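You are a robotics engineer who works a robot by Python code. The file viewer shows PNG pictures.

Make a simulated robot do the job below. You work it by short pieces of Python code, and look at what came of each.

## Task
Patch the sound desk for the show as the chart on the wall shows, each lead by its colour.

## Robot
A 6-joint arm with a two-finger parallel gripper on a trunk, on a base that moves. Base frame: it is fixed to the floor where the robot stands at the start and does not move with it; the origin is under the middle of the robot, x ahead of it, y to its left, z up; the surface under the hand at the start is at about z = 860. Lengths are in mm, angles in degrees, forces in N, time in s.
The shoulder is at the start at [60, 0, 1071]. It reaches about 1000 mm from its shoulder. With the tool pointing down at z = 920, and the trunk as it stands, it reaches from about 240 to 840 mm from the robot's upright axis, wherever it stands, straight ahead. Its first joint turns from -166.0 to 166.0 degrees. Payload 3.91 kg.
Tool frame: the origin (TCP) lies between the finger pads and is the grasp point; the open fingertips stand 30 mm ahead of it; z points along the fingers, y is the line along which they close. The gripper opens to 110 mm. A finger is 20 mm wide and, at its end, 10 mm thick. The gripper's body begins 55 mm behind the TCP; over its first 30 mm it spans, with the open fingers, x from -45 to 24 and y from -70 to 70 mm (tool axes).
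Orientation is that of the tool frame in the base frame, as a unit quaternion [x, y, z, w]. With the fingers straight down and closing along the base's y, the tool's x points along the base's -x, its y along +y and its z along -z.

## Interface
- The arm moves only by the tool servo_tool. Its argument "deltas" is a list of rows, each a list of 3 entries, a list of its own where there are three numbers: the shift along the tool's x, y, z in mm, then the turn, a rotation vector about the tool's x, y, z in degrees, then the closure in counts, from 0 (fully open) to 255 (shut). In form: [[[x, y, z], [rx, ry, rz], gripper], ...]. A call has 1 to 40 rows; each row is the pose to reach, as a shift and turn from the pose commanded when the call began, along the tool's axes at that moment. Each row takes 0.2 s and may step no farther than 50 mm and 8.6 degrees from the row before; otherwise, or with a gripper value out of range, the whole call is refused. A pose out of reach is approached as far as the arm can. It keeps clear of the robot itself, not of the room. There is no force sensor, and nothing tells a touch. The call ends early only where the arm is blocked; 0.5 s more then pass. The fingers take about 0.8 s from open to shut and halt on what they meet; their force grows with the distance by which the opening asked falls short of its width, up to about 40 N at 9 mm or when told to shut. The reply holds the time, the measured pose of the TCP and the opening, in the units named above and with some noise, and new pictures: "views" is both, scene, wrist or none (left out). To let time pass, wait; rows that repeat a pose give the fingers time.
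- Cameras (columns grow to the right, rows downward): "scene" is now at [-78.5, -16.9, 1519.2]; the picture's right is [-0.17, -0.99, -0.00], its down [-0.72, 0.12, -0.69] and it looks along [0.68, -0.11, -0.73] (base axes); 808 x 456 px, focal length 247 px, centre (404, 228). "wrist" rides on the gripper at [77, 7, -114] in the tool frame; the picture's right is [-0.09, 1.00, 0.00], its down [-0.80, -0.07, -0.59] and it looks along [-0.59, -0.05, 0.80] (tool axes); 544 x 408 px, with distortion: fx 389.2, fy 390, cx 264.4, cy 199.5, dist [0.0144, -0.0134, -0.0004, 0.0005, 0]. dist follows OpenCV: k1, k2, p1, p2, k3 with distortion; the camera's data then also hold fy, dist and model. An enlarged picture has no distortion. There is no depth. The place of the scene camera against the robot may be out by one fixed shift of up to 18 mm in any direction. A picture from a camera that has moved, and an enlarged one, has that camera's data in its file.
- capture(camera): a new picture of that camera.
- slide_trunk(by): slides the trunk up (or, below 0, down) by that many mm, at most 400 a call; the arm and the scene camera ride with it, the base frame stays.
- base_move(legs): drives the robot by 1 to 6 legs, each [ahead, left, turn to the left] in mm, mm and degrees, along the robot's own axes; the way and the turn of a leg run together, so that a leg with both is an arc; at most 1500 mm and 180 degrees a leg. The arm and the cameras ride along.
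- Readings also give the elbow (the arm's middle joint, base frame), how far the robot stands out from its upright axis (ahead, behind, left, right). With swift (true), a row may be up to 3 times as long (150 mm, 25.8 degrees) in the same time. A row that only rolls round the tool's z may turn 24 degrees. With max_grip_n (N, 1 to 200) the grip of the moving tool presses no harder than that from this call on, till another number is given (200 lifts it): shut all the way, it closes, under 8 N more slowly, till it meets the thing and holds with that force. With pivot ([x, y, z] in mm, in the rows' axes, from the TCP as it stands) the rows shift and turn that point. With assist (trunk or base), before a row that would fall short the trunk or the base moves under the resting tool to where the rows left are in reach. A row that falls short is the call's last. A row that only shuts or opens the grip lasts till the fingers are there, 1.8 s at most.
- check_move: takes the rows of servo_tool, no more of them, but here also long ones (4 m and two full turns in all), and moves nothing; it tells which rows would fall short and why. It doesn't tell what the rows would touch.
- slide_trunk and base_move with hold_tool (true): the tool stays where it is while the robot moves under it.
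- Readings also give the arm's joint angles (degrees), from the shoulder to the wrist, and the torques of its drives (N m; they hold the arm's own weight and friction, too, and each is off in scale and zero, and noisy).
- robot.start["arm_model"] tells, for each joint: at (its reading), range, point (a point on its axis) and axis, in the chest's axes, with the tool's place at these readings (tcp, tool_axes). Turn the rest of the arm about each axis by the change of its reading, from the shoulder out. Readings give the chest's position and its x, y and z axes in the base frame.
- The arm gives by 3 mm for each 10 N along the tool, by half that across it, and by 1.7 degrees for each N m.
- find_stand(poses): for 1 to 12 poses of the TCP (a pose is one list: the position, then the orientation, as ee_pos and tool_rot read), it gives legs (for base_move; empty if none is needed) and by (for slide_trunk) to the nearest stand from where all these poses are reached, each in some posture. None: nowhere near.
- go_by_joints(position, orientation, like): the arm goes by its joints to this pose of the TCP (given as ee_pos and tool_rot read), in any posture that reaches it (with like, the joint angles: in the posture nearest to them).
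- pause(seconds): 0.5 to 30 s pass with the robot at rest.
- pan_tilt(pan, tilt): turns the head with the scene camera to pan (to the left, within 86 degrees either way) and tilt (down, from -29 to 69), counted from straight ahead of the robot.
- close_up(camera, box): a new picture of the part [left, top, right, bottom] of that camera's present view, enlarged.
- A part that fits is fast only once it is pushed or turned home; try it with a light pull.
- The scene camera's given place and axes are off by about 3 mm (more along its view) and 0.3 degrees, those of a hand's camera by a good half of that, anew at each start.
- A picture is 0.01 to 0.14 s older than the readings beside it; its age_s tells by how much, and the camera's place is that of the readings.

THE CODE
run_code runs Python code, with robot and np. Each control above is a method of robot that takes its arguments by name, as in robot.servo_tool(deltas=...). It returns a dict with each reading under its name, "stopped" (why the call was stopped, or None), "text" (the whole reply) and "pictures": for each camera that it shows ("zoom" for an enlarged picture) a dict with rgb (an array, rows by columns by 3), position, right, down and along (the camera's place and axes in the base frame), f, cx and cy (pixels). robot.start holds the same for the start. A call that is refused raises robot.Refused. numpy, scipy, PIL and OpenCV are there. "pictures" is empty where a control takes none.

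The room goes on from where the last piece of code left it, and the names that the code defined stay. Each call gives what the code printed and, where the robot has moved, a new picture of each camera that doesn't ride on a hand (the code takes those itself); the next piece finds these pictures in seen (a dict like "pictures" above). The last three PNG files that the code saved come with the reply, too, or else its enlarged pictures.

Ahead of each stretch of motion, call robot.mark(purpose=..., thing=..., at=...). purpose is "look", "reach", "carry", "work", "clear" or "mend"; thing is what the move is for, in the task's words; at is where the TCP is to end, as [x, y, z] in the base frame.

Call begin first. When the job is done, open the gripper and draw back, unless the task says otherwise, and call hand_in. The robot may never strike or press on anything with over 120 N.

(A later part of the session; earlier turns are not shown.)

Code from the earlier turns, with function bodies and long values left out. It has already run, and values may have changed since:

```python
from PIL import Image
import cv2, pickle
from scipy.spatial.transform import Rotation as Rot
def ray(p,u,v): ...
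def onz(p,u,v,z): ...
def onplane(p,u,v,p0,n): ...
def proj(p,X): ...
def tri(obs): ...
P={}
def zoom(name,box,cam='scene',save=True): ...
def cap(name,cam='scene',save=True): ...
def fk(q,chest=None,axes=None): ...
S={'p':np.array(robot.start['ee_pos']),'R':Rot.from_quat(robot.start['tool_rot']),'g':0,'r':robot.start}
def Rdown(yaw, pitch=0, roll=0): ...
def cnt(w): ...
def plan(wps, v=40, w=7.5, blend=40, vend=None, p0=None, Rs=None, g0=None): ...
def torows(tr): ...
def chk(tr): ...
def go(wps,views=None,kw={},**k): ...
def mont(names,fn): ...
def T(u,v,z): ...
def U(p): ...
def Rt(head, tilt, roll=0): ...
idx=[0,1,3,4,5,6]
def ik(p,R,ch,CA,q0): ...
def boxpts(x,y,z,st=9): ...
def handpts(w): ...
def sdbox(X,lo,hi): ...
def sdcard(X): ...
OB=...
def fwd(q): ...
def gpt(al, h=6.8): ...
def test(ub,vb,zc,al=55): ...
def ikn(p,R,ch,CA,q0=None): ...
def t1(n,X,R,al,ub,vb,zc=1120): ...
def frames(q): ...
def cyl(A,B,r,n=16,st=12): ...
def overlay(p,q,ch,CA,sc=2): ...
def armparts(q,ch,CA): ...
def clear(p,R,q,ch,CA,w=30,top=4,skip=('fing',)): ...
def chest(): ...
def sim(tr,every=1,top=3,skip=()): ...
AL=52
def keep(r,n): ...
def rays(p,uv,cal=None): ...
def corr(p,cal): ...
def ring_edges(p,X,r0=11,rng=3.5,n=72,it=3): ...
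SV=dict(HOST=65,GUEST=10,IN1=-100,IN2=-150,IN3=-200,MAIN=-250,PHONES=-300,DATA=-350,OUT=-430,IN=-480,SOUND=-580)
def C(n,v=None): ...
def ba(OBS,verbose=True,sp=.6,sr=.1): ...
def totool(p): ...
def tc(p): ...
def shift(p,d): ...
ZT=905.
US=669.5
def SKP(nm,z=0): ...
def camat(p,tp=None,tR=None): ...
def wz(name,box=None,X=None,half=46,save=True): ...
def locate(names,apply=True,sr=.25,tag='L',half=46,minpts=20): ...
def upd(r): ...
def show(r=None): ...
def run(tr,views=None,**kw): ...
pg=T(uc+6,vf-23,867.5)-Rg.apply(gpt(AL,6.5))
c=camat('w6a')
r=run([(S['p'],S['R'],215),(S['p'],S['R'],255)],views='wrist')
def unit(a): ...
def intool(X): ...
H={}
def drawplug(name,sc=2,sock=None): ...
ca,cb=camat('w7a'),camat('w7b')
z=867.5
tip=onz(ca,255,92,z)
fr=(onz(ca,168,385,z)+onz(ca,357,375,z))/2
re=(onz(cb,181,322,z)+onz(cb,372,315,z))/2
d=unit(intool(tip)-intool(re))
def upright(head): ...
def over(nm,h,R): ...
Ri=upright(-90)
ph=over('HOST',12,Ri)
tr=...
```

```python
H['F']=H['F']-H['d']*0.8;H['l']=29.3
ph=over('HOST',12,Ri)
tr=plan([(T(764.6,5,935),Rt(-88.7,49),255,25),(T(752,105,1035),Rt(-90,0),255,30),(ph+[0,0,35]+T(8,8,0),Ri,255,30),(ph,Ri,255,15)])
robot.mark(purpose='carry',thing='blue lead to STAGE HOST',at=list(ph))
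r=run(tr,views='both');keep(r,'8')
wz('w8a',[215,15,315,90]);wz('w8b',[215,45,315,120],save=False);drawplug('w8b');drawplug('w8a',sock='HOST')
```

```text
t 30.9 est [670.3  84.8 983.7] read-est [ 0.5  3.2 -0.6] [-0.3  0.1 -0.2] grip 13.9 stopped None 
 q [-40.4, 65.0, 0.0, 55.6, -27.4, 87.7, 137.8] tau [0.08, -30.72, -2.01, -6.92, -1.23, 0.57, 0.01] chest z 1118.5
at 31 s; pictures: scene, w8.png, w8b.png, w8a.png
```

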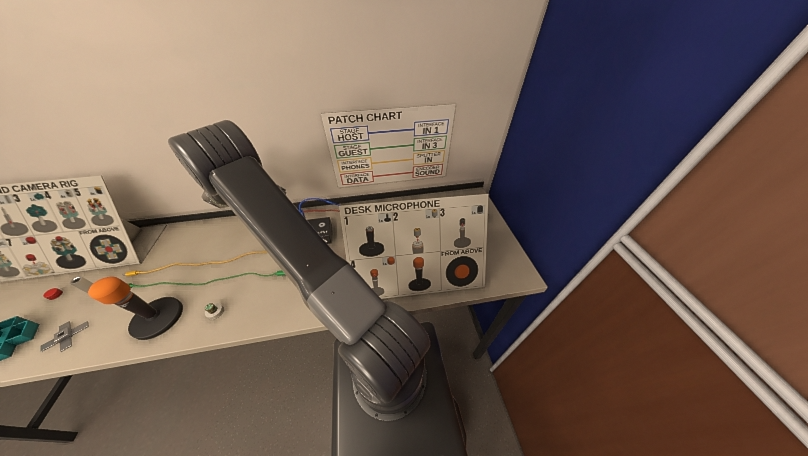

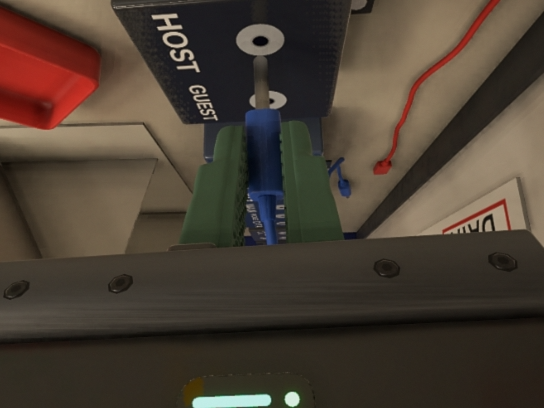

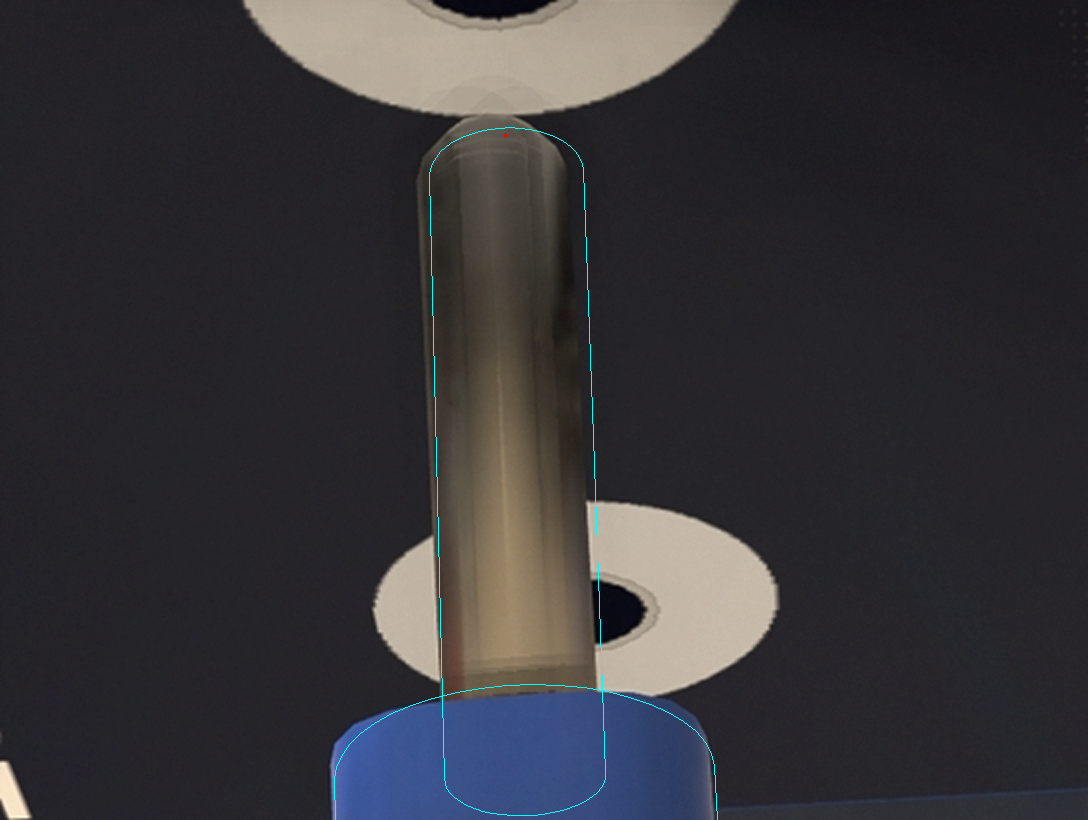

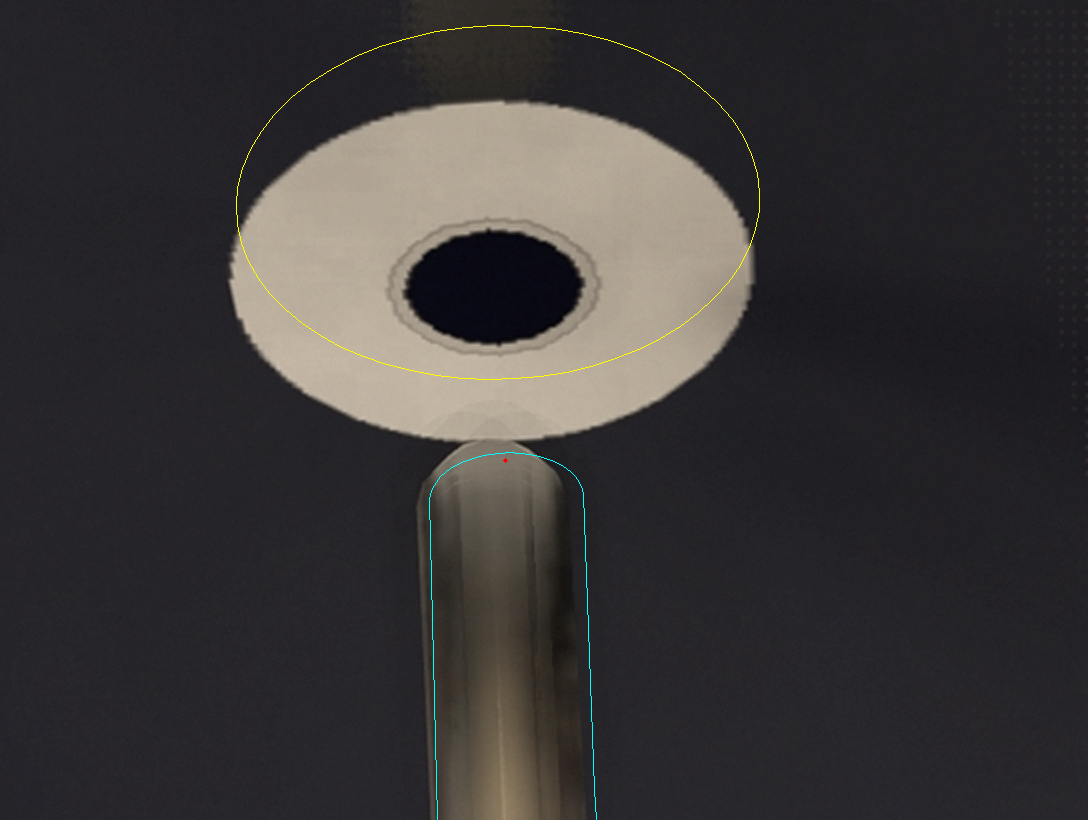

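```python
locate(['HOST','GUEST'],half=50)
def refit(tipobs,frontobs,back=23,dpitch=0):
    # lateral place from the picture; pitch about the grasp point by dpitch (deg, + = tip toward the camera)
    G=H['F']-H['d']*back;d=Rot.from_euler('y',dpitch,degrees=True).apply(H['d']);F=G+d*back;Tp=F+d*(H['l']-H['e']/2)
    out=[]
    for (nm,u,v),X in((tipobs,Tp),(frontobs,F)):
        o,r_=ray(tc(nm),u,v);t=((X-o)[[0,2]]@r_[[0,2]])/(r_[[0,2]]@r_[[0,2]]);out.append(np.array([X[0],(o+t*r_)[1],X[2]]))
    H['F']=out[1];H['d']=unit(out[0]-out[1])
def status(nm):
    tip=S['p']+S['R'].apply(H['F']+H['d']*H['l']);a=U(S['R'].apply(H['d']))
    with np.printoptions(precision=2): print('tip - socket',U(tip-SKP(nm)),'lean deg',np.degrees(a[:2]),'F',H['F'],'d',H['d']*100)
refit(('w8b',246.3,90),('w8b',261,385),dpitch=.4);status('HOST')
drawplug('w8a',sock='HOST');drawplug('w8b',sock='GUEST')
zoom('s8a',[270,180,370,240])
```

```text
HOST seen at [-0.65, -4.28] r 11.13 n 72
  GUEST seen at [-0.41, -4.66] r 11.16 n 54
locate d [ 0.78  2.4  -1.76] rot [-0.22  0.13 -0.23] sd [0.16 0.21 0.26 0.07 0.11 0.04] rms mm 0.064
tip - socket [-0.04  2.51 10.33] lean deg [-1.12  0.18] F [ 7.54  0.11 41.63] d [62.11  0.91 78.37]
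at 31 s; pictures: w8a.png, w8b.png, s8a.png
```

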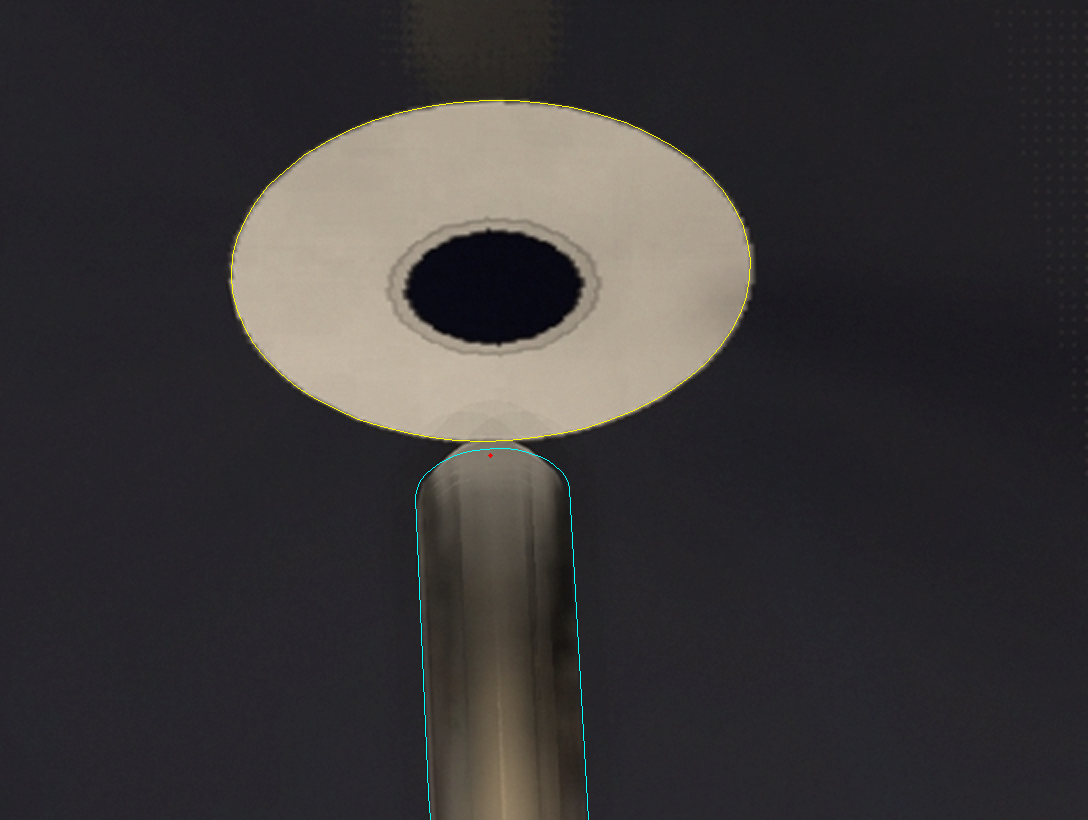

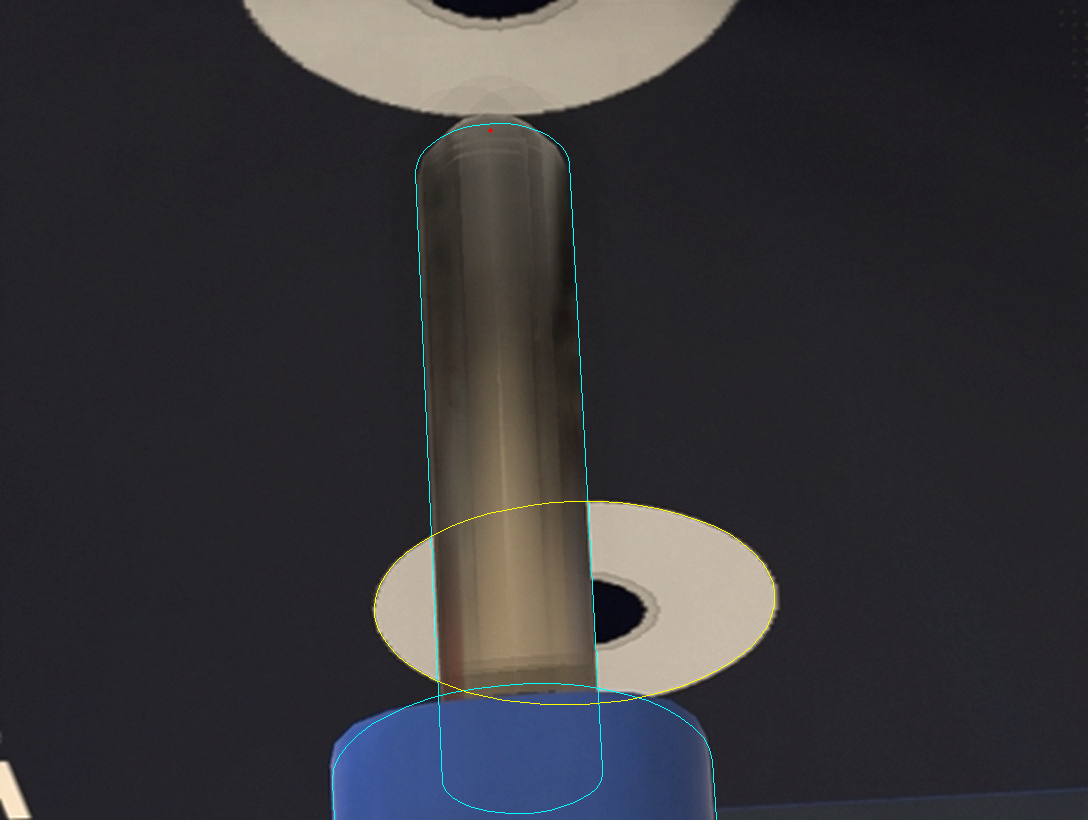

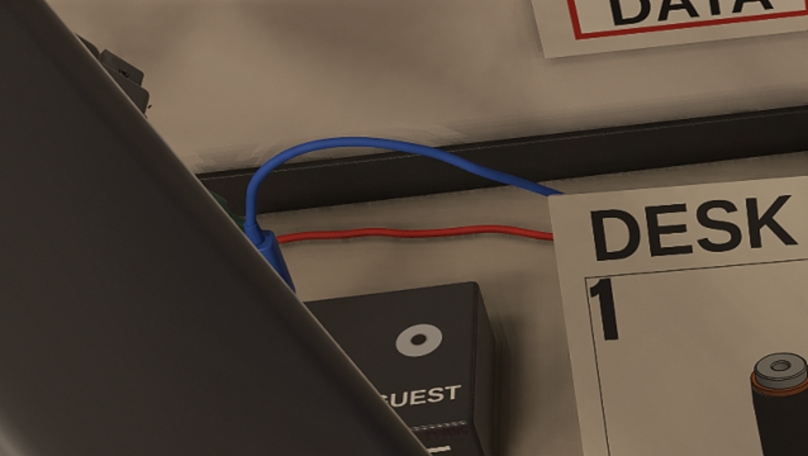

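```python
def upnow():
    R=S['R'];a=R.apply(H['d']);ax=np.cross(a,[0,0,-1]);return Rot.from_rotvec(unit(ax)*np.arcsin(np.linalg.norm(ax)))*R
Ri=upnow()
robot.mark(purpose='work',thing='blue plug into STAGE HOST',at=list(over('HOST',-H['l'],Ri)))
r=run([(over('HOST',h,Ri),Ri,255) for h in(6,2.5,-1,-4)],views='wrist');keep(r,'9')
wz('w9a',[215,30,315,105]);drawplug('w9a',sock='HOST')
```

```text
t 32.0 est [669.8  84.9 967.6] read-est [-0.6  1.8  4.3] [ 0.3 -0.2 -0. ] grip 13.9 stopped None 
 q [-40.4, 65.3, 0.0, 57.2, -28.0, 85.2, 139.5] tau [1.3, -27.92, -1.98, -6.12, -0.92, 0.44, 0.0] chest z 1118.6
at 32 s; pictures: scene, w9.png, w9a.png
```

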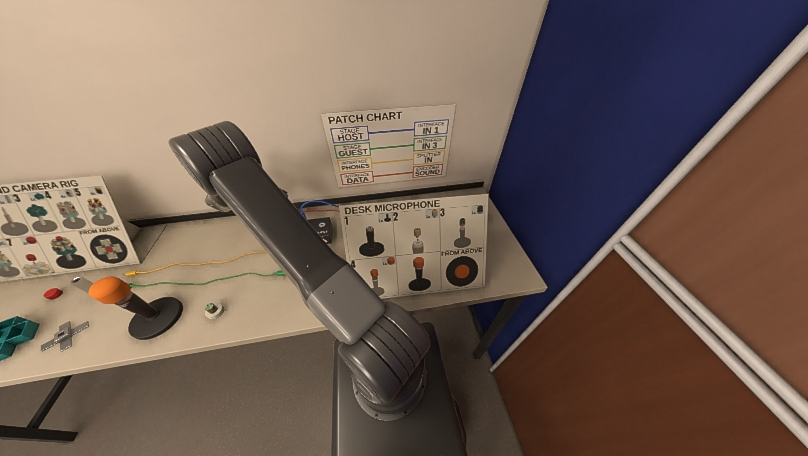

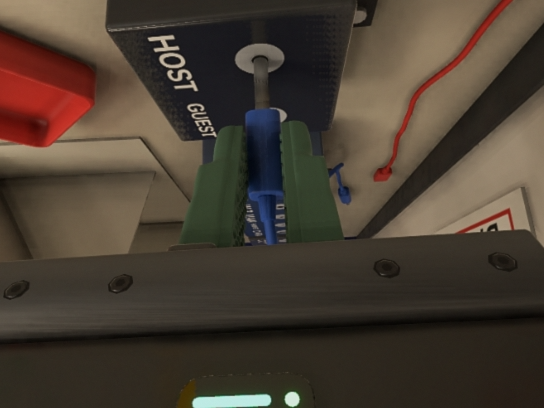

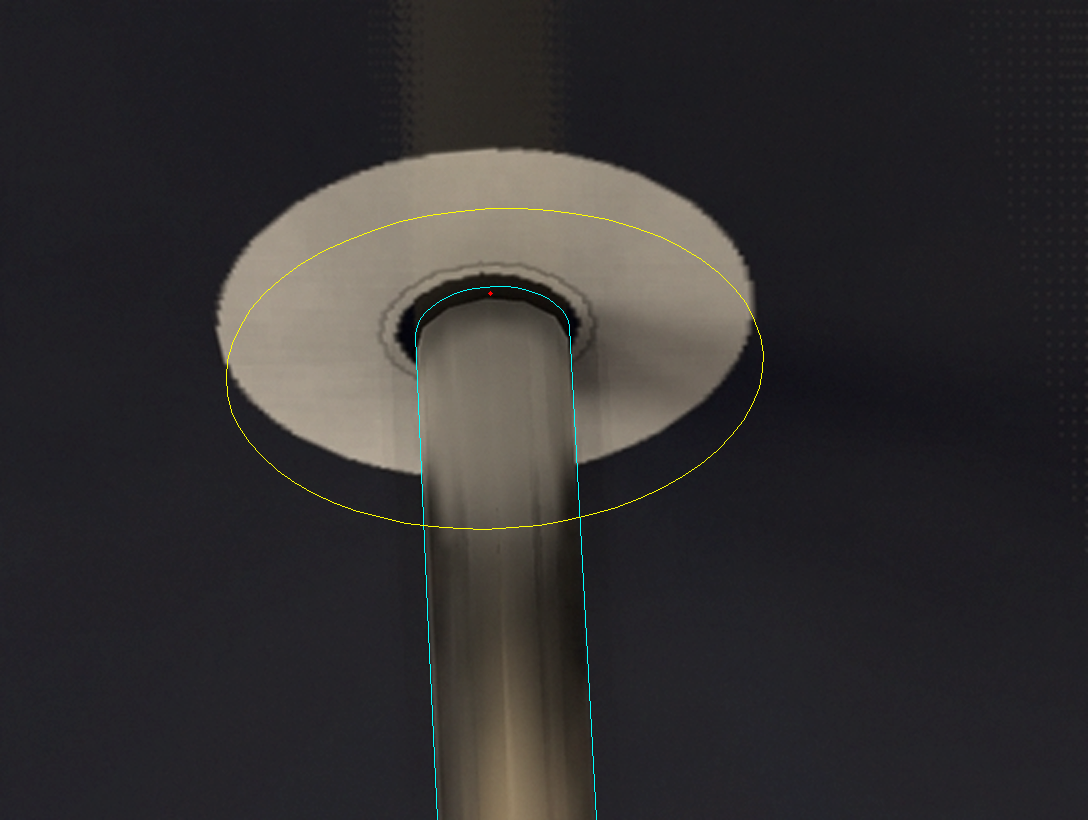

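```python
def force(tau0,r=None):
    r=r or S['r'];ch,CA=chest();p,a=frames(r['joint angles']);p=p@CA.T+ch;a=a@CA.T
    X=S['p']+S['R'].apply(H['F']+H['d']*H['l']*.8);J=np.array([np.cross(a[i],X-p[i])/1000 for i in idx]);dt=(np.array(r['joint torques'])-np.array(tau0))[idx]
    w=1/np.array([.15,.3,.1,.04,.04,.03]);F=np.linalg.lstsq(J*w[:,None],-dt*w,rcond=None)[0]
    with np.printoptions(precision=2): print('force on hand (u,v,z)',U(F),'res',dt+J@F)
    return U(F)
tau0=[0.08,-30.72,-2.01,-6.92,-1.23,0.57,0.01];force(tau0)
sv=(S['p'].copy(),S['R']);locate(['HOST'],half=50);status('HOST');drawplug('LHOST',sock='HOST');S['p'],S['R']=sv
Image.fromarray(np.clip(P['w9a']['rgb'][60:260,130:370]*1.8,0,255).astype(np.uint8)).resize((960,800),Image.LANCZOS).save('t.png')
```

```text
force on hand (u,v,z) [-0.33  1.71  3.53] res [ 0.22  0.62 -0.26  0.04  0.04 -0.02]
  HOST seen at [-0.1, 3.85] r 10.73 n 65
locate d [0.3  0.13 2.91] rot [ 0.12 -0.02  0.  ] sd [0.2  0.27 0.3  0.16 0.15 0.25] rms mm 0.035
tip - socket [ 0.32  0.27 -1.13] lean deg [0.02 0.12] F [ 7.54  0.11 41.63] d [62.11  0.91 78.37]
at 32 s; pictures: LHOST.png, t.png
```

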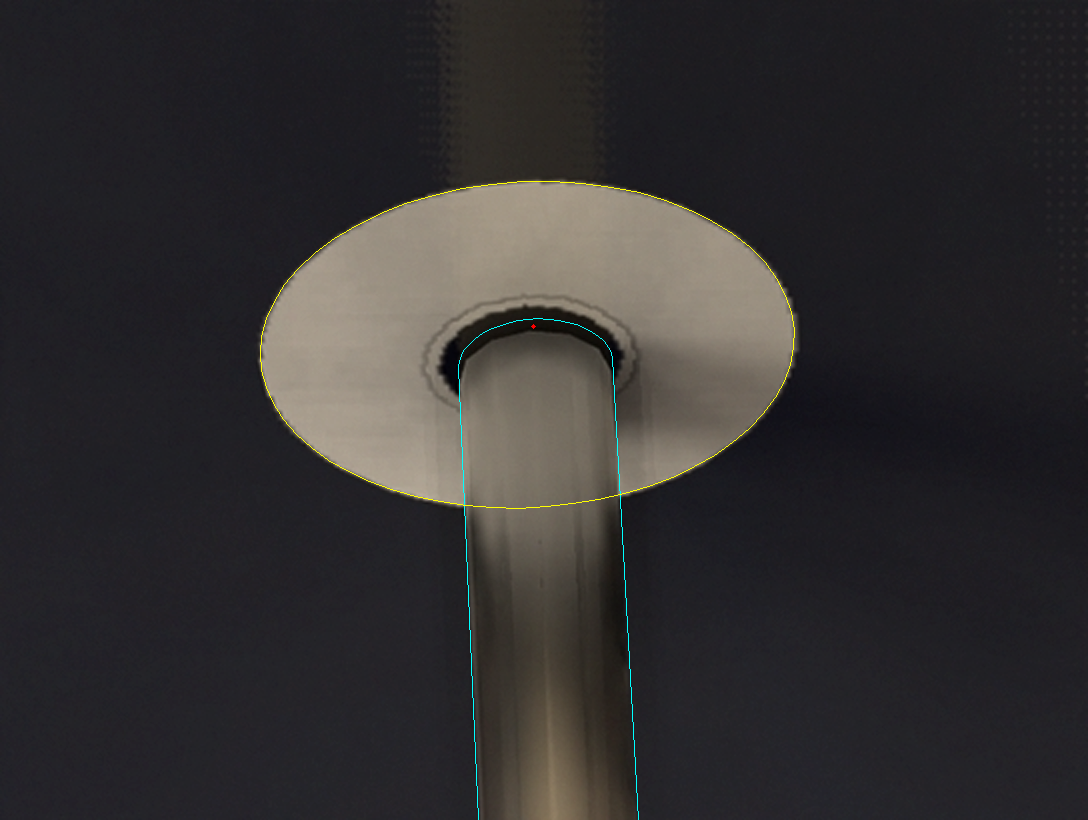

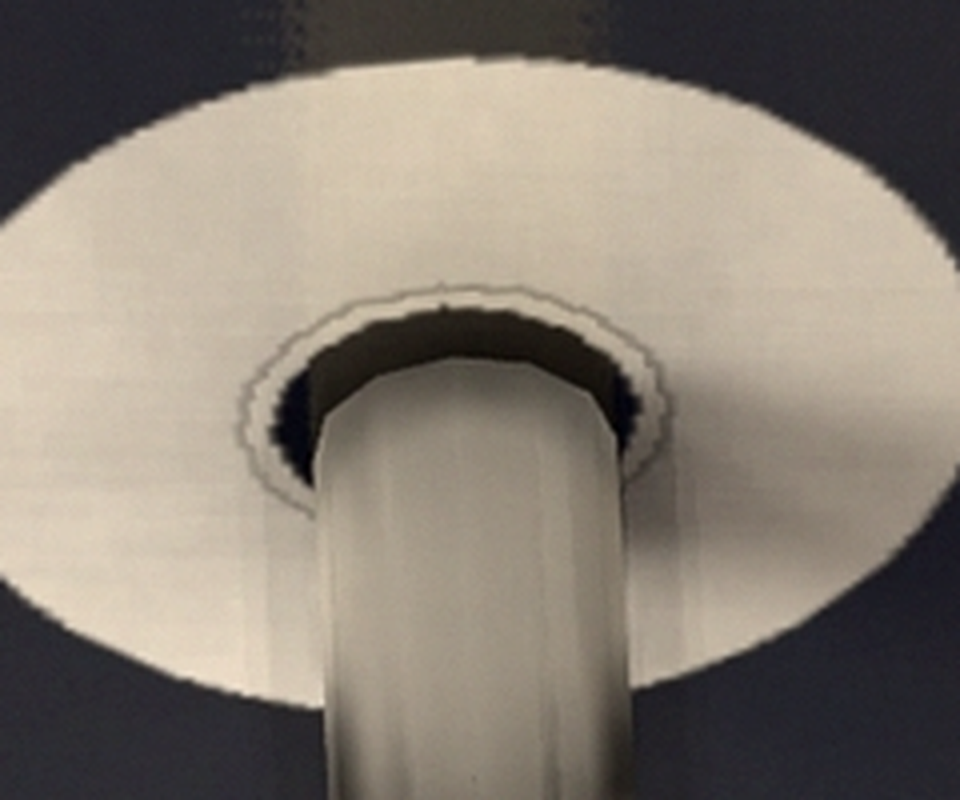

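```python
off=T(-.3,.8,0)
r=run([(over('HOST',h,Ri)+off,Ri,255) for h in(-4,-7,-11,-15)],views='wrist');keep(r,'10');force(tau0)
sv=(S['p'].copy(),S['R']);locate(['HOST'],half=50);status('HOST');drawplug('LHOST',sock='HOST');S['p'],S['R']=sv
```

```text
t 33.2 est [669.5  85.7 956.6] read-est [-0.3  1.   4.3] [ 0.3 -0.2  0.1] grip 13.9 stopped None 
 q [-40.5, 66.2, 0.0, 57.2, -28.0, 84.3, 140.1] tau [1.44, -27.68, -1.99, -5.51, -0.77, 0.58, -0.03] chest z 1118.5
force on hand (u,v,z) [0.34 2.34 4.14] res [ 0.17  0.3  -0.17  0.03  0.02 -0.03]
  HOST seen at [-0.26, 4.28] r 10.71 n 70
locate d [0.43 0.08 2.78] rot [ 0.06 -0.07  0.  ] sd [0.17 0.29 0.28 0.14 0.14 0.25] rms mm 0.072
tip - socket [  0.21   0.95 -12.25] lean deg [0.07 0.06] F [ 7.54  0.11 41.63] d [62.11  0.91 78.37]
at 33 s; pictures: scene, w10.png, LHOST.png
```

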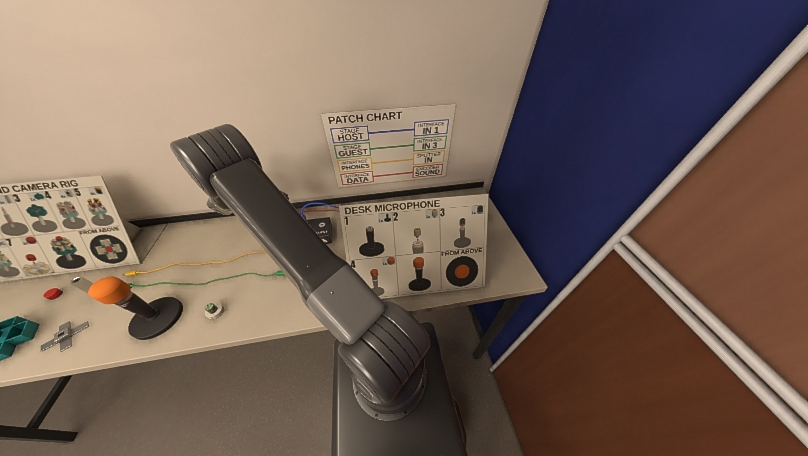

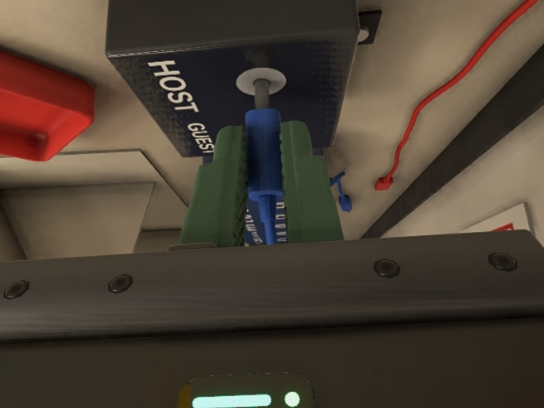

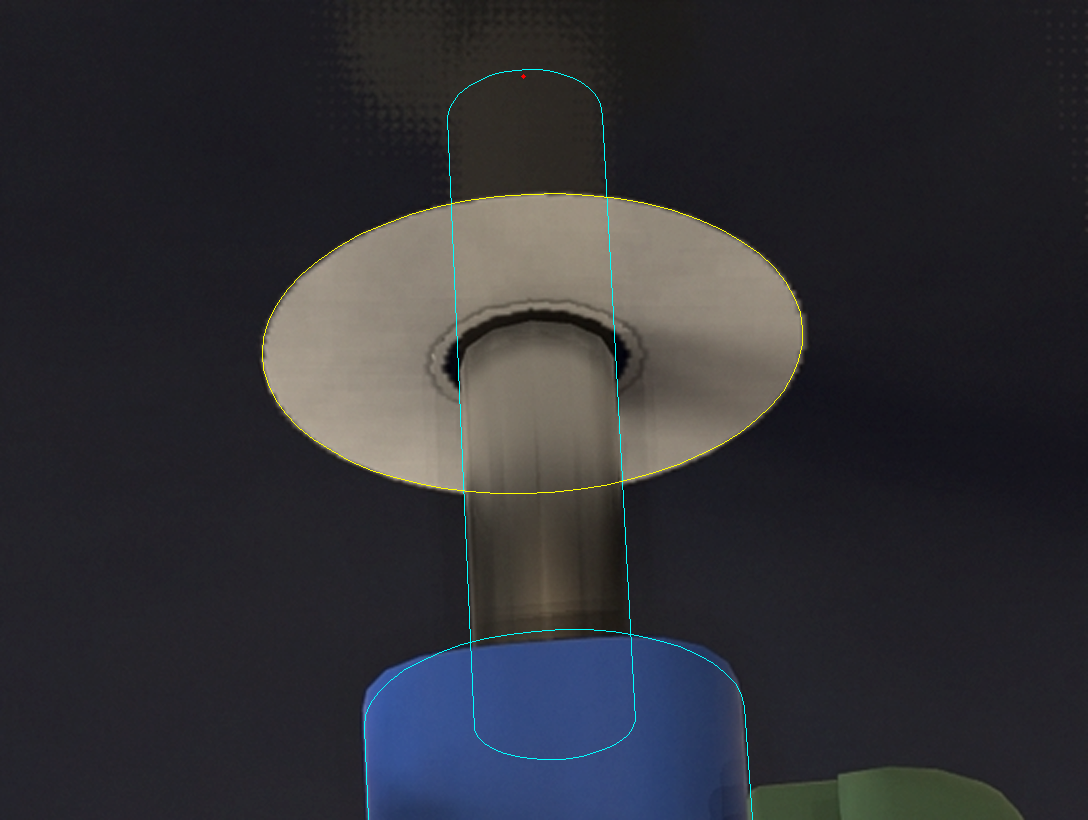

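```python
off=T(-.3,1.3,0)
r=run([(over('HOST',h,Ri)+off,Ri,255) for h in(-19,-23,-27,-30,-33,-35)],views='wrist');keep(r,'11');force(tau0)
wz('w11a',[215,70,315,145]);drawplug('w11a',sock='HOST')
sv=(S['p'].copy(),S['R']);locate(['HOST'],half=50);status('HOST');drawplug('LHOST',sock='HOST');S['p'],S['R']=sv
```

```text
t 34.5 est [669.5  86.2 936.6] read-est [-0.3  1.7  7.7] [ 0.  -0.4  0.2] grip 13.9 stopped None 
 q [-40.5, 67.9, 0.0, 57.0, -28.3, 83.3, 140.9] tau [1.64, -22.11, -2.01, -3.59, 0.35, -0.23, 0.03] chest z 1118.2
force on hand (u,v,z) [ 0.49  3.16 12.76] res [-0.02  0.78 -0.15  0.    0.03  0.04]
  HOST seen at [1.41, 0.6] r 11.24 n 19
Traceback (most recent call last):
  File "code35", line 4, in <module>
    sv=(S['p'].copy(),S['R']);locate(['HOST'],half=50);status('HOST');drawplug('LHOST',sock='HOST');S['p'],S['R']=sv
                              ~~~~~~^^^^^^^^^^^^^^^^^^
  File "code25", line 29, in locate
    s=least_squares(f,np.zeros(6));sd=np.sqrt(np.diag(np.linalg.inv(s.jac.T@s.jac)))
  File "code25", line 28, in f
    return np.r_[np.concatenate(res),x[:3]/3,x[3:]/sr]
                 ~~~~~~~~~~~~~~^^^^^
ValueError: need at least one array to concatenate
at 35 s; pictures: scene, w11.png, w11a.png
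```

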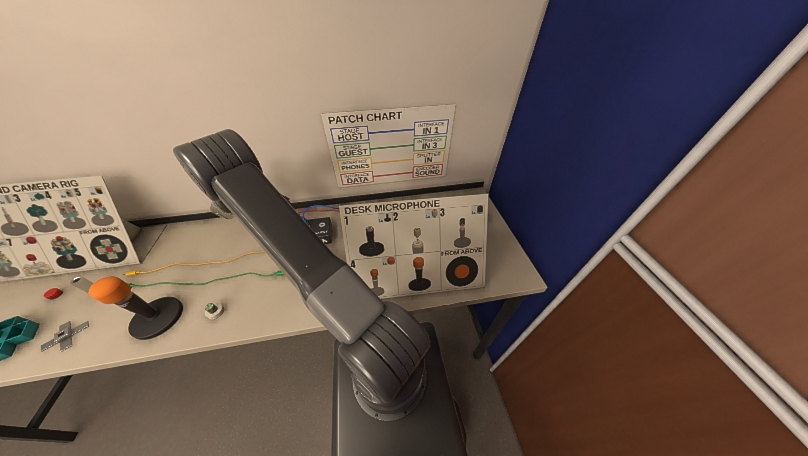

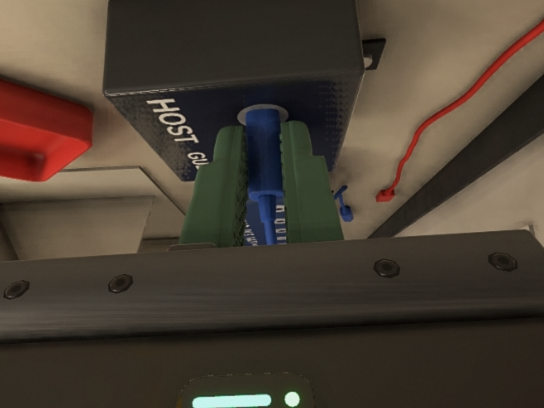

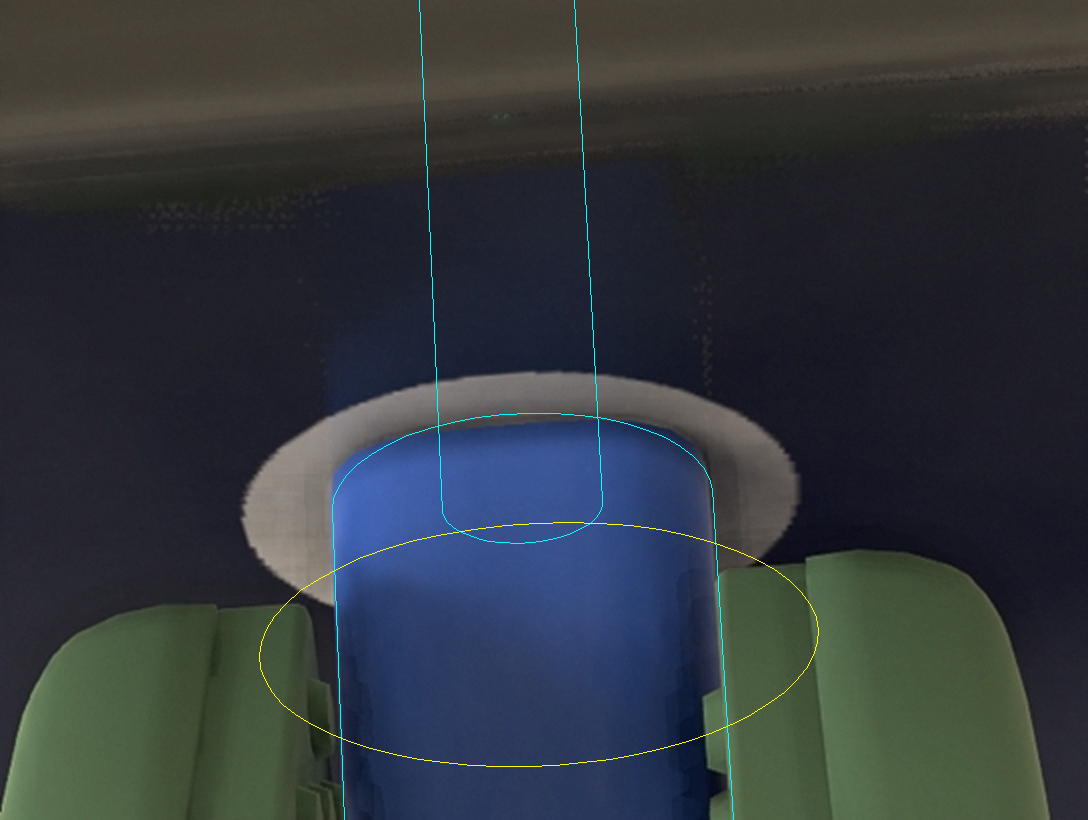

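```python
r=run([(over('HOST',h,Ri)+off,Ri,255) for h in(-38,-38)]);force(tau0);wz('w12p',[215,70,315,145],save=False)
r=run([(over('HOST',h,Ri)+off,Ri,255) for h in(-32,-26.5)]);force(tau0);wz('w12q',[215,70,315,145],save=False)
def mont(names,fn,gain=1.4):
    Image.fromarray(np.clip(np.concatenate([P[n]['rgb'] for n in names],1)*gain,0,255).astype(np.uint8)).save(fn)
mont(['w11a','w12p','w12q'],'m.png')
```

```text
t 35.1 est [669.5  86.2 933.6] read-est [-0.4  1.9 10.6] [-0.3 -0.6  0.2] grip 13.9 stopped None 
 q [-40.6, 68.1, 0.0, 56.8, -28.5, 83.5, 141.0] tau [1.46, -18.26, -2.02, -2.35, 1.33, -1.13, 0.05] chest z 1119.3
force on hand (u,v,z) [ 0.28  2.91 19.76] res [-0.11  0.72 -0.08 -0.01  0.03  0.06]
t 36.0 est [669.5  86.2 945.1] read-est [0.1 1.1 0.2] [ 0.6 -0.3  0.2] grip 13.9 stopped None 
 q [-40.4, 67.3, 0.0, 57.6, -27.9, 82.8, 140.8] tau [1.85, -35.14, -1.89, -7.47, -2.76, 2.58, -0.07] chest z 1117.7
force on hand (u,v,z) [  1.15   3.73 -10.14] res [ 0.01  0.55 -0.1  -0.01  0.02 -0.07]
at 36 s; pictures: scene, m.png
```

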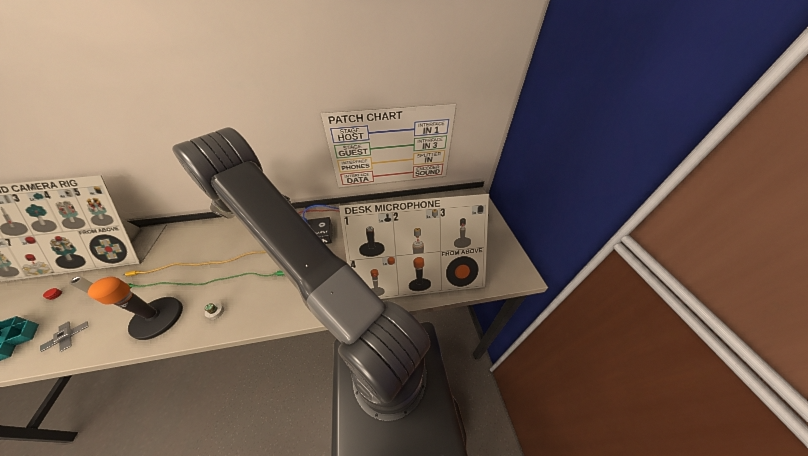

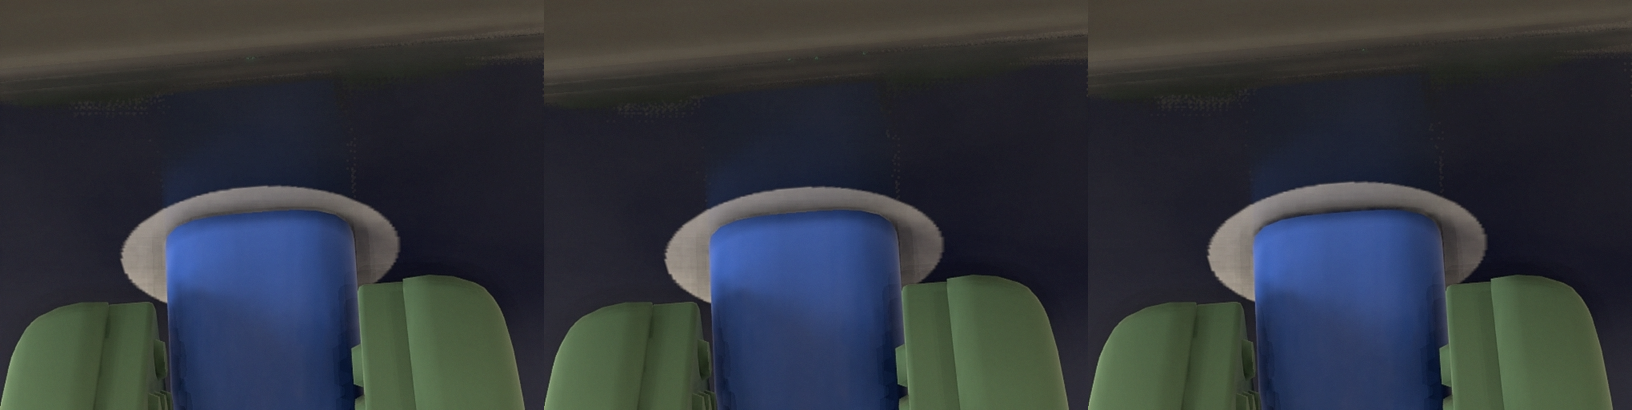

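```python
wz('w12r',[310,160,410,235])
sv=(S['p'].copy(),S['R']);p_true=over('HOST',-29.3,Ri)+T(0,.95,0)
c=camat('w12r',p_true,Ri);P['c12r']=c
print(U(onz(camat('w11',p_true,Ri),346,212,867)),U(onz(camat('w11',p_true,Ri),385,196,865)))
```

```text
[ 755.6 -301.5  867. ] [ 793.3 -236.6  865. ]
at 36 s; pictures: w12r.png
```

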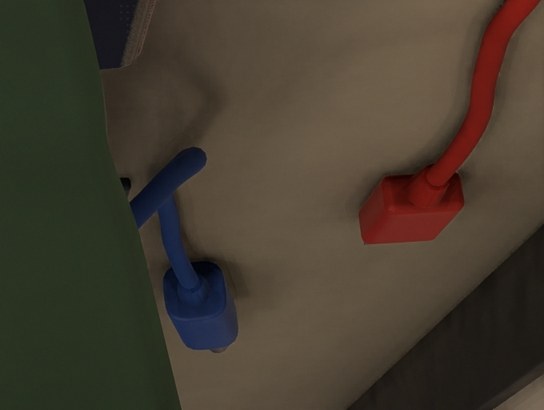

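```python
def Rzx(z,x):
    z=unit(T(*z));x=T(*x);x=unit(x-z*(x@z));return Rot.from_matrix(np.array([x,np.cross(z,x),z]).T)
def addplug(nm,h=48): OB['p'+nm]=((US-8,SV[nm]-8,ZT),(US+8,SV[nm]+8,ZT+h))
addplug('HOST')
def back(p,R,d): return p-R.apply([0,0,d])
pn=over('HOST',-31.5,Ri)+off
Rg=Rt(88.5,AL);pg=T(761,-297,867)-Rg.apply(gpt(AL,6.5))
tr0=[(pn,Ri,255),(pn,Ri,cnt(34)),(pn,Ri,cnt(34))]
tr1=plan([(back(pn,Ri,45)+[0,0,10],Ri,cnt(36),25),(T(690,60,1090),Rzx((0,-.64,-.77),(-.8,.5,-.4)),cnt(36)),(T(715,-110,1100),Rzx((0,-.72,-.69),(-1,-.35,.35)),cnt(36)),(T(755,-265,1020),Rt(88.5,AL)*Rot.from_euler('z',0,degrees=True),cnt(36)),(pg+[0,0,65],Rg,cnt(36),25)],w=8,p0=pn,g0=cnt(34))
print(len(tr1));sim(tr0+tr1,2);sim([(pg,Rg,cnt(36))],top=7);chk(tr0+tr1)
```

```text
30
0 [670.  86. 940.] e=0 [-40.  68.  57. -28.  83. 141.] [(-7, 'fing', 'pHOST'), (5, 'fing', 'stage'), (50, 'fing', 'table')]
2 [670.  86. 940.] e=0 [-40.  68.  57. -28.  83. 141.] [(5, 'fing', 'stage'), (9, 'fing', 'pHOST'), (50, 'fing', 'table')]
4 [670.  99. 961.] e=0 [-41.  67.  55. -28.  86. 140.] [(9, 'fing', 'pHOST'), (26, 'fing', 'stage'), (71, 'fing', 'table')]
6 [673. 107. 998.] e=0 [-42.  65.  53. -28.  90. 132.] [(28, 'fing', 'pHOST'), (62, 'fing', 'stage'), (107, 'fing', 'table')]
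8 [ 679.   91. 1030.] e=0 [-40.  62.  53. -29.  92. 114.] [(47, 'fing', 'pHOST'), (90, 'fing', 'stage'), (98, 'body', 'wall')]
10 [ 685.   74. 1062.] e=0 [-39.  59.  54. -30.  94.  96.] [(74, 'fing', 'pHOST'), (89, 'body', 'wall'), (109, 'wr6', 'wall')]
12 [ 691.   52. 1088.] e=0 [-37.  57.  54. -31.  95.  78.] [(85, 'body', 'wall'), (96, 'fing', 'pHOST'), (104, 'wr6', 'wall')]
14 [ 697.   14. 1093.] e=0 [-34.  56.  57. -33.  93.  61.] [(85, 'body', 'wall'), (96, 'wr6', 'wall'), (108, 'fing', 'pHOST')]
16 [ 703.  -27. 1095.] e=0 [-31.  54.  61. -35.  91.  44.] [(89, 'wr6', 'wall'), (91, 'body', 'wall'), (103, 'wr7', 'wall')]
18 [ 709.  -68. 1098.] e=0 [-28.  53.  64. -38.  89.  27.] [(81, 'body', 'wall'), (84, 'wr6', 'wall'), (98, 'wr7', 'wall')]
20 [ 715. -108. 1097.] e=0 [-24.  52.  66. -41.  86.  11.] [(65, 'body', 'wall'), (79, 'wr6', 'wall'), (93, 'wr7', 'wall')]
22 [ 725. -147. 1081.] e=0 [-21.  54.  67. -44.  83.  -5.] [(49, 'body', 'wall'), (68, 'wr6', 'wall'), (81, 'wr7', 'wall')]
24 [ 735. -186. 1061.] e=0 [-17.  56.  68. -46.  80. -21.] [(37, 'body', 'wall'), (56, 'wr6', 'wall'), (70, 'wr7', 'wall')]
26 [ 744. -224. 1041.] e=0 [-13.  58.  68. -50.  77. -37.] [(32, 'body', 'wall'), (46, 'wr6', 'wall'), (60, 'wr7', 'wall')]
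28 [ 754. -260. 1018.] e=0 [-10.  61.  68. -53.  74. -50.] [(31, 'body', 'wall'), (37, 'wr6', 'wall'), (51, 'wr7', 'wall')]
30 [ 759. -276.  976.] e=0 [ -9.  65.  67. -55.  71. -50.] [(28, 'body', 'wall'), (32, 'wr6', 'wall'), (46, 'wr7', 'wall')]
32 [ 761. -281.  952.] e=0 [ -8.  68.  66. -56.  70. -49.] [(26, 'body', 'wall'), (29, 'wr6', 'wall'), (31, 'fing', 'intf')]
0 [ 761. -281.  887.] e=0 [ -8.  74.  65. -57.  67. -45.] [(-2, 'body', 'intf'), (0, 'fing', 'table'), (16, 'body', 'lip'), (18, 'fing', 'intf'), (25, 'body', 'table'), (26, 'body', 'wall'), (26, 'fore', 'card')]
every row is in reach
at 36 s; pictures: scene
```

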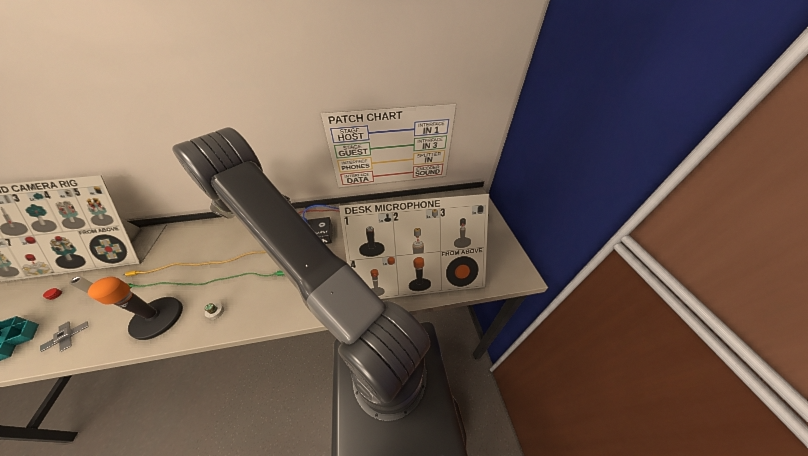

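```python
def release(nm,Ri,off,hn,w=34,d=45):
    pn=over(nm,hn,Ri)+off;pb=back(pn,Ri,d)+[0,0,10]
    robot.mark(purpose='clear',thing='plug in '+nm,at=list(pb))
    r=run([(pn,Ri,255),(pn,Ri,cnt(w)),(pn,Ri,cnt(w))]+plan([(pb,Ri,cnt(w),25)],p0=pn,Rs=Ri,g0=cnt(w)),views='wrist');keep(r,'rel'+nm);return r
release('HOST',Ri,off,-31.5)
tr1=plan([(T(690,70,1090),Rzx((0,-.64,-.77),(-.8,.5,-.4)),cnt(36)),(T(715,-110,1100),Rzx((0,-.72,-.69),(-1,-.35,.35)),cnt(36)),(T(755,-265,1020),Rt(88.5,AL),cnt(36)),(pg+[0,0,65],Rg,cnt(36),25)],w=8)
robot.mark(purpose='reach',thing='blue lead, second plug',at=list(pg))
r=run(tr1,views='both');keep(r,'13');wz('w13a',[190,100,350,260])
```

```text
t 38.6 est [670.  114.2 985.4] read-est [-1.  -0.3  4.1] [-0.1 -0.  -0. ] grip 33.9 stopped None 
 q [-42.3, 66.0, 0.0, 52.3, -27.2, 90.0, 139.0] tau [0.38, -30.14, -1.92, -7.05, -1.28, 0.49, 0.02] chest z 1119.2
t 45.0 est [ 761.4 -281.1  951.8] read-est [-1.3 -2.1  2.6] [-0.1 -0.2 -0.2] grip 35.8 stopped None 
 q [-8.2, 67.3, 0.0, 66.9, -55.8, 70.1, -48.4] tau [-0.26, -30.27, -1.93, -6.39, -0.98, 0.66, -0.03] chest z 1118.8
at 45 s; pictures: scene, wrelHOST.png, w13.png, w13a.png
```

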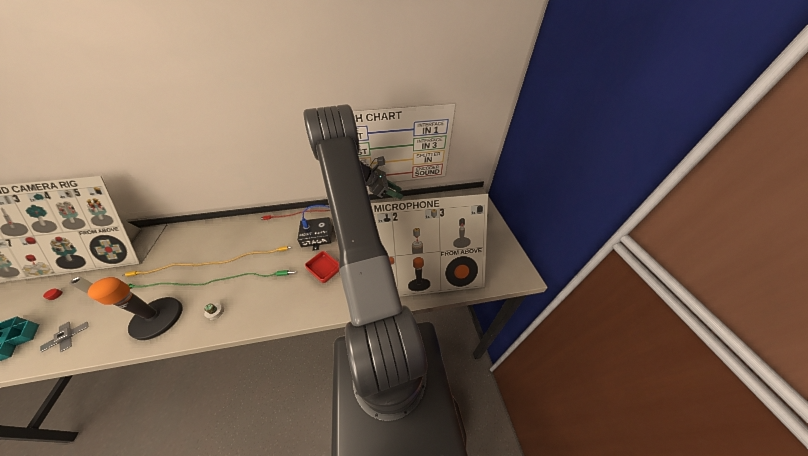

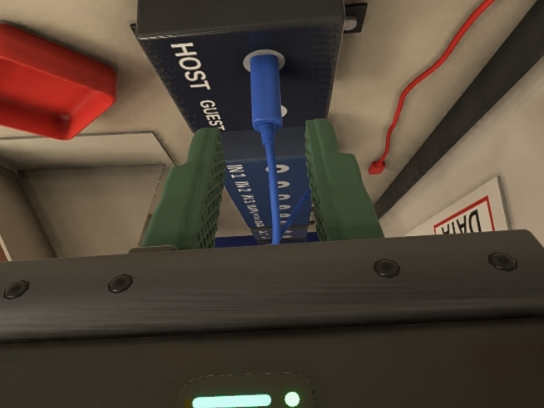

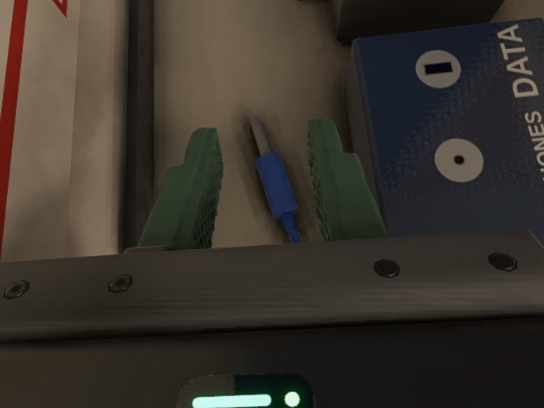

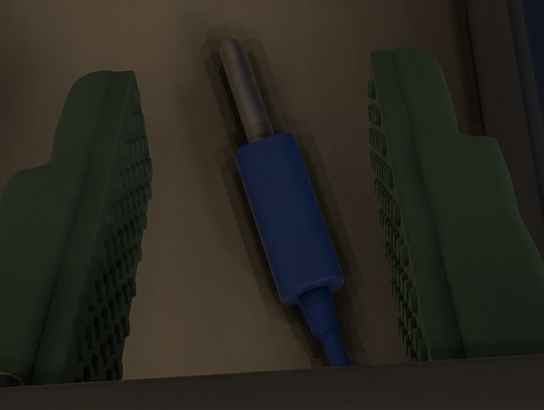

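```python
locate(['PHONES','DATA'])
c=camat('w13a');z=867
A=np.array([U(onz(c,u,v,z)) for u,v in[(230,39),(235,149),(294,133),(280,298),(344,281)]])
with np.printoptions(precision=2): print(A)
fr=(A[1]+A[2])/2;re=(A[3]+A[4])/2;dd=unit(A[0]-re);print(fr,re,np.degrees(np.arctan2(dd[0],-dd[1])))
c=camat('w13');print('box',U(onz(c,353,40,905)),U(onz(c,386,230,905)),'lip',U(onz(c,154,10,860)),U(onz(c,154,180,860)),'chart',U(onplane(c,10,150,T(846,0,0),T(1,0,0))))
u,v=proj(P['s13'],S['p']+S['R'].apply([0,0,-40]));zoom('s13a',[u-67,v-38,u+67,v+38])
zoom('s13b',[270,180,370,250])
```

```text
PHONES seen at [1.48, 0.53] r 10.97 n 72
  DATA seen at [1.49, 1.17] r 10.91 n 72
locate d [-1.28  0.59  1.74] rot [-0.47 -0.39  0.2 ] sd [0.16 0.17 0.46 0.13 0.17 0.07] rms mm 0.06
[[ 767.77 -355.44  867.  ]
 [ 768.56 -326.8   867.  ]
 [ 754.45 -329.32  867.  ]
 [ 761.   -290.03  867.  ]
 [ 746.38 -292.57  867.  ]]
[ 761.5 -328.1  867. ] [ 753.7 -291.3  867. ] 12.380651579678378
box [ 709.4 -372.8  905. ] [ 708.5 -269.7  905. ] lip [ 833.7 -450.3  860. ] [ 833.5 -322.   860. ] chart [ 846.  -298.   967.1]
at 45 s; pictures: s13a.png, s13b.png
```

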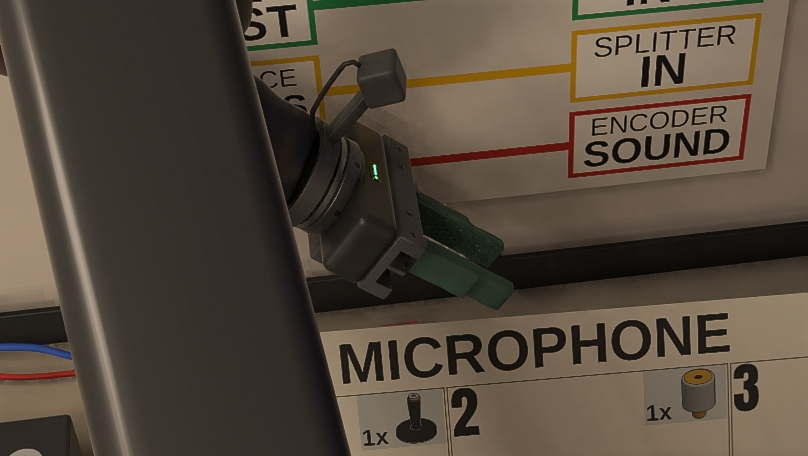

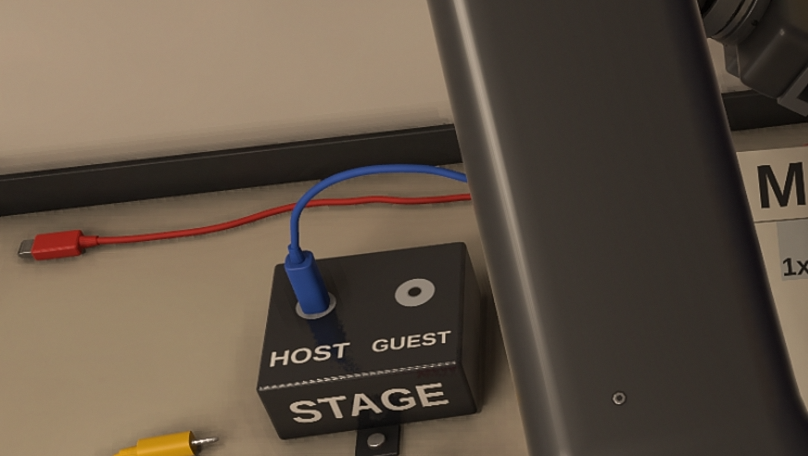

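```python
def handpts(w):
    h=w/2
    return dict(fing=np.r_[boxpts((-10,10),(h,h+10),(0,30),5),boxpts((-10,10),(-h-10,-h),(0,30),5),boxpts((-10,10),(h,h+16),(-55,0)),boxpts((-10,10),(-h-16,-h),(-55,0))],
      body=boxpts((-24,24),(-55,55),(-105,-55),6),bulge=boxpts((-45,-24),(-38,38),(-105,-55)),cam=boxpts((62,102),(-10,24),(-140,-100)))
al=51;Rg=Rt(89.5,al);pg=T(764,-305.3,866.8)-Rg.apply(gpt(al,6.2))
tr=plan([(pg+[0,0,25],Rg,cnt(45),25),(pg,Rg,cnt(45),12)]);sim(tr[-2:],1,top=6)
robot.mark(purpose='reach',thing='blue lead, second plug',at=list(pg))
r=run(tr,views='wrist');keep(r,'14')
```

```text
0 [ 764. -290.  890.] e=0 [ -7.  74.  65. -58.  66. -46.] [(1, 'body', 'intf'), (4, 'fing', 'table'), (16, 'fing', 'intf'), (17, 'bulge', 'intf'), (22, 'body', 'lip'), (25, 'body', 'wall')]
1 [ 764. -290.  887.] e=0 [ -7.  74.  65. -58.  66. -46.] [(0, 'body', 'intf'), (1, 'fing', 'table'), (16, 'fing', 'intf'), (17, 'bulge', 'intf'), (20, 'body', 'lip'), (25, 'body', 'wall')]
t 46.9 est [ 764.1 -289.6  887.3] read-est [-1.2 -1.3  1.1] [ 0.7  0.5 -0.2] grip 44.7 stopped None 
 q [-7.0, 73.7, 0.0, 64.9, -56.8, 65.7, -46.4] tau [0.01, -29.22, -2.0, -4.83, -0.49, 0.86, -0.03] chest z 1118.8
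at 47 s; pictures: scene, w14.png
```

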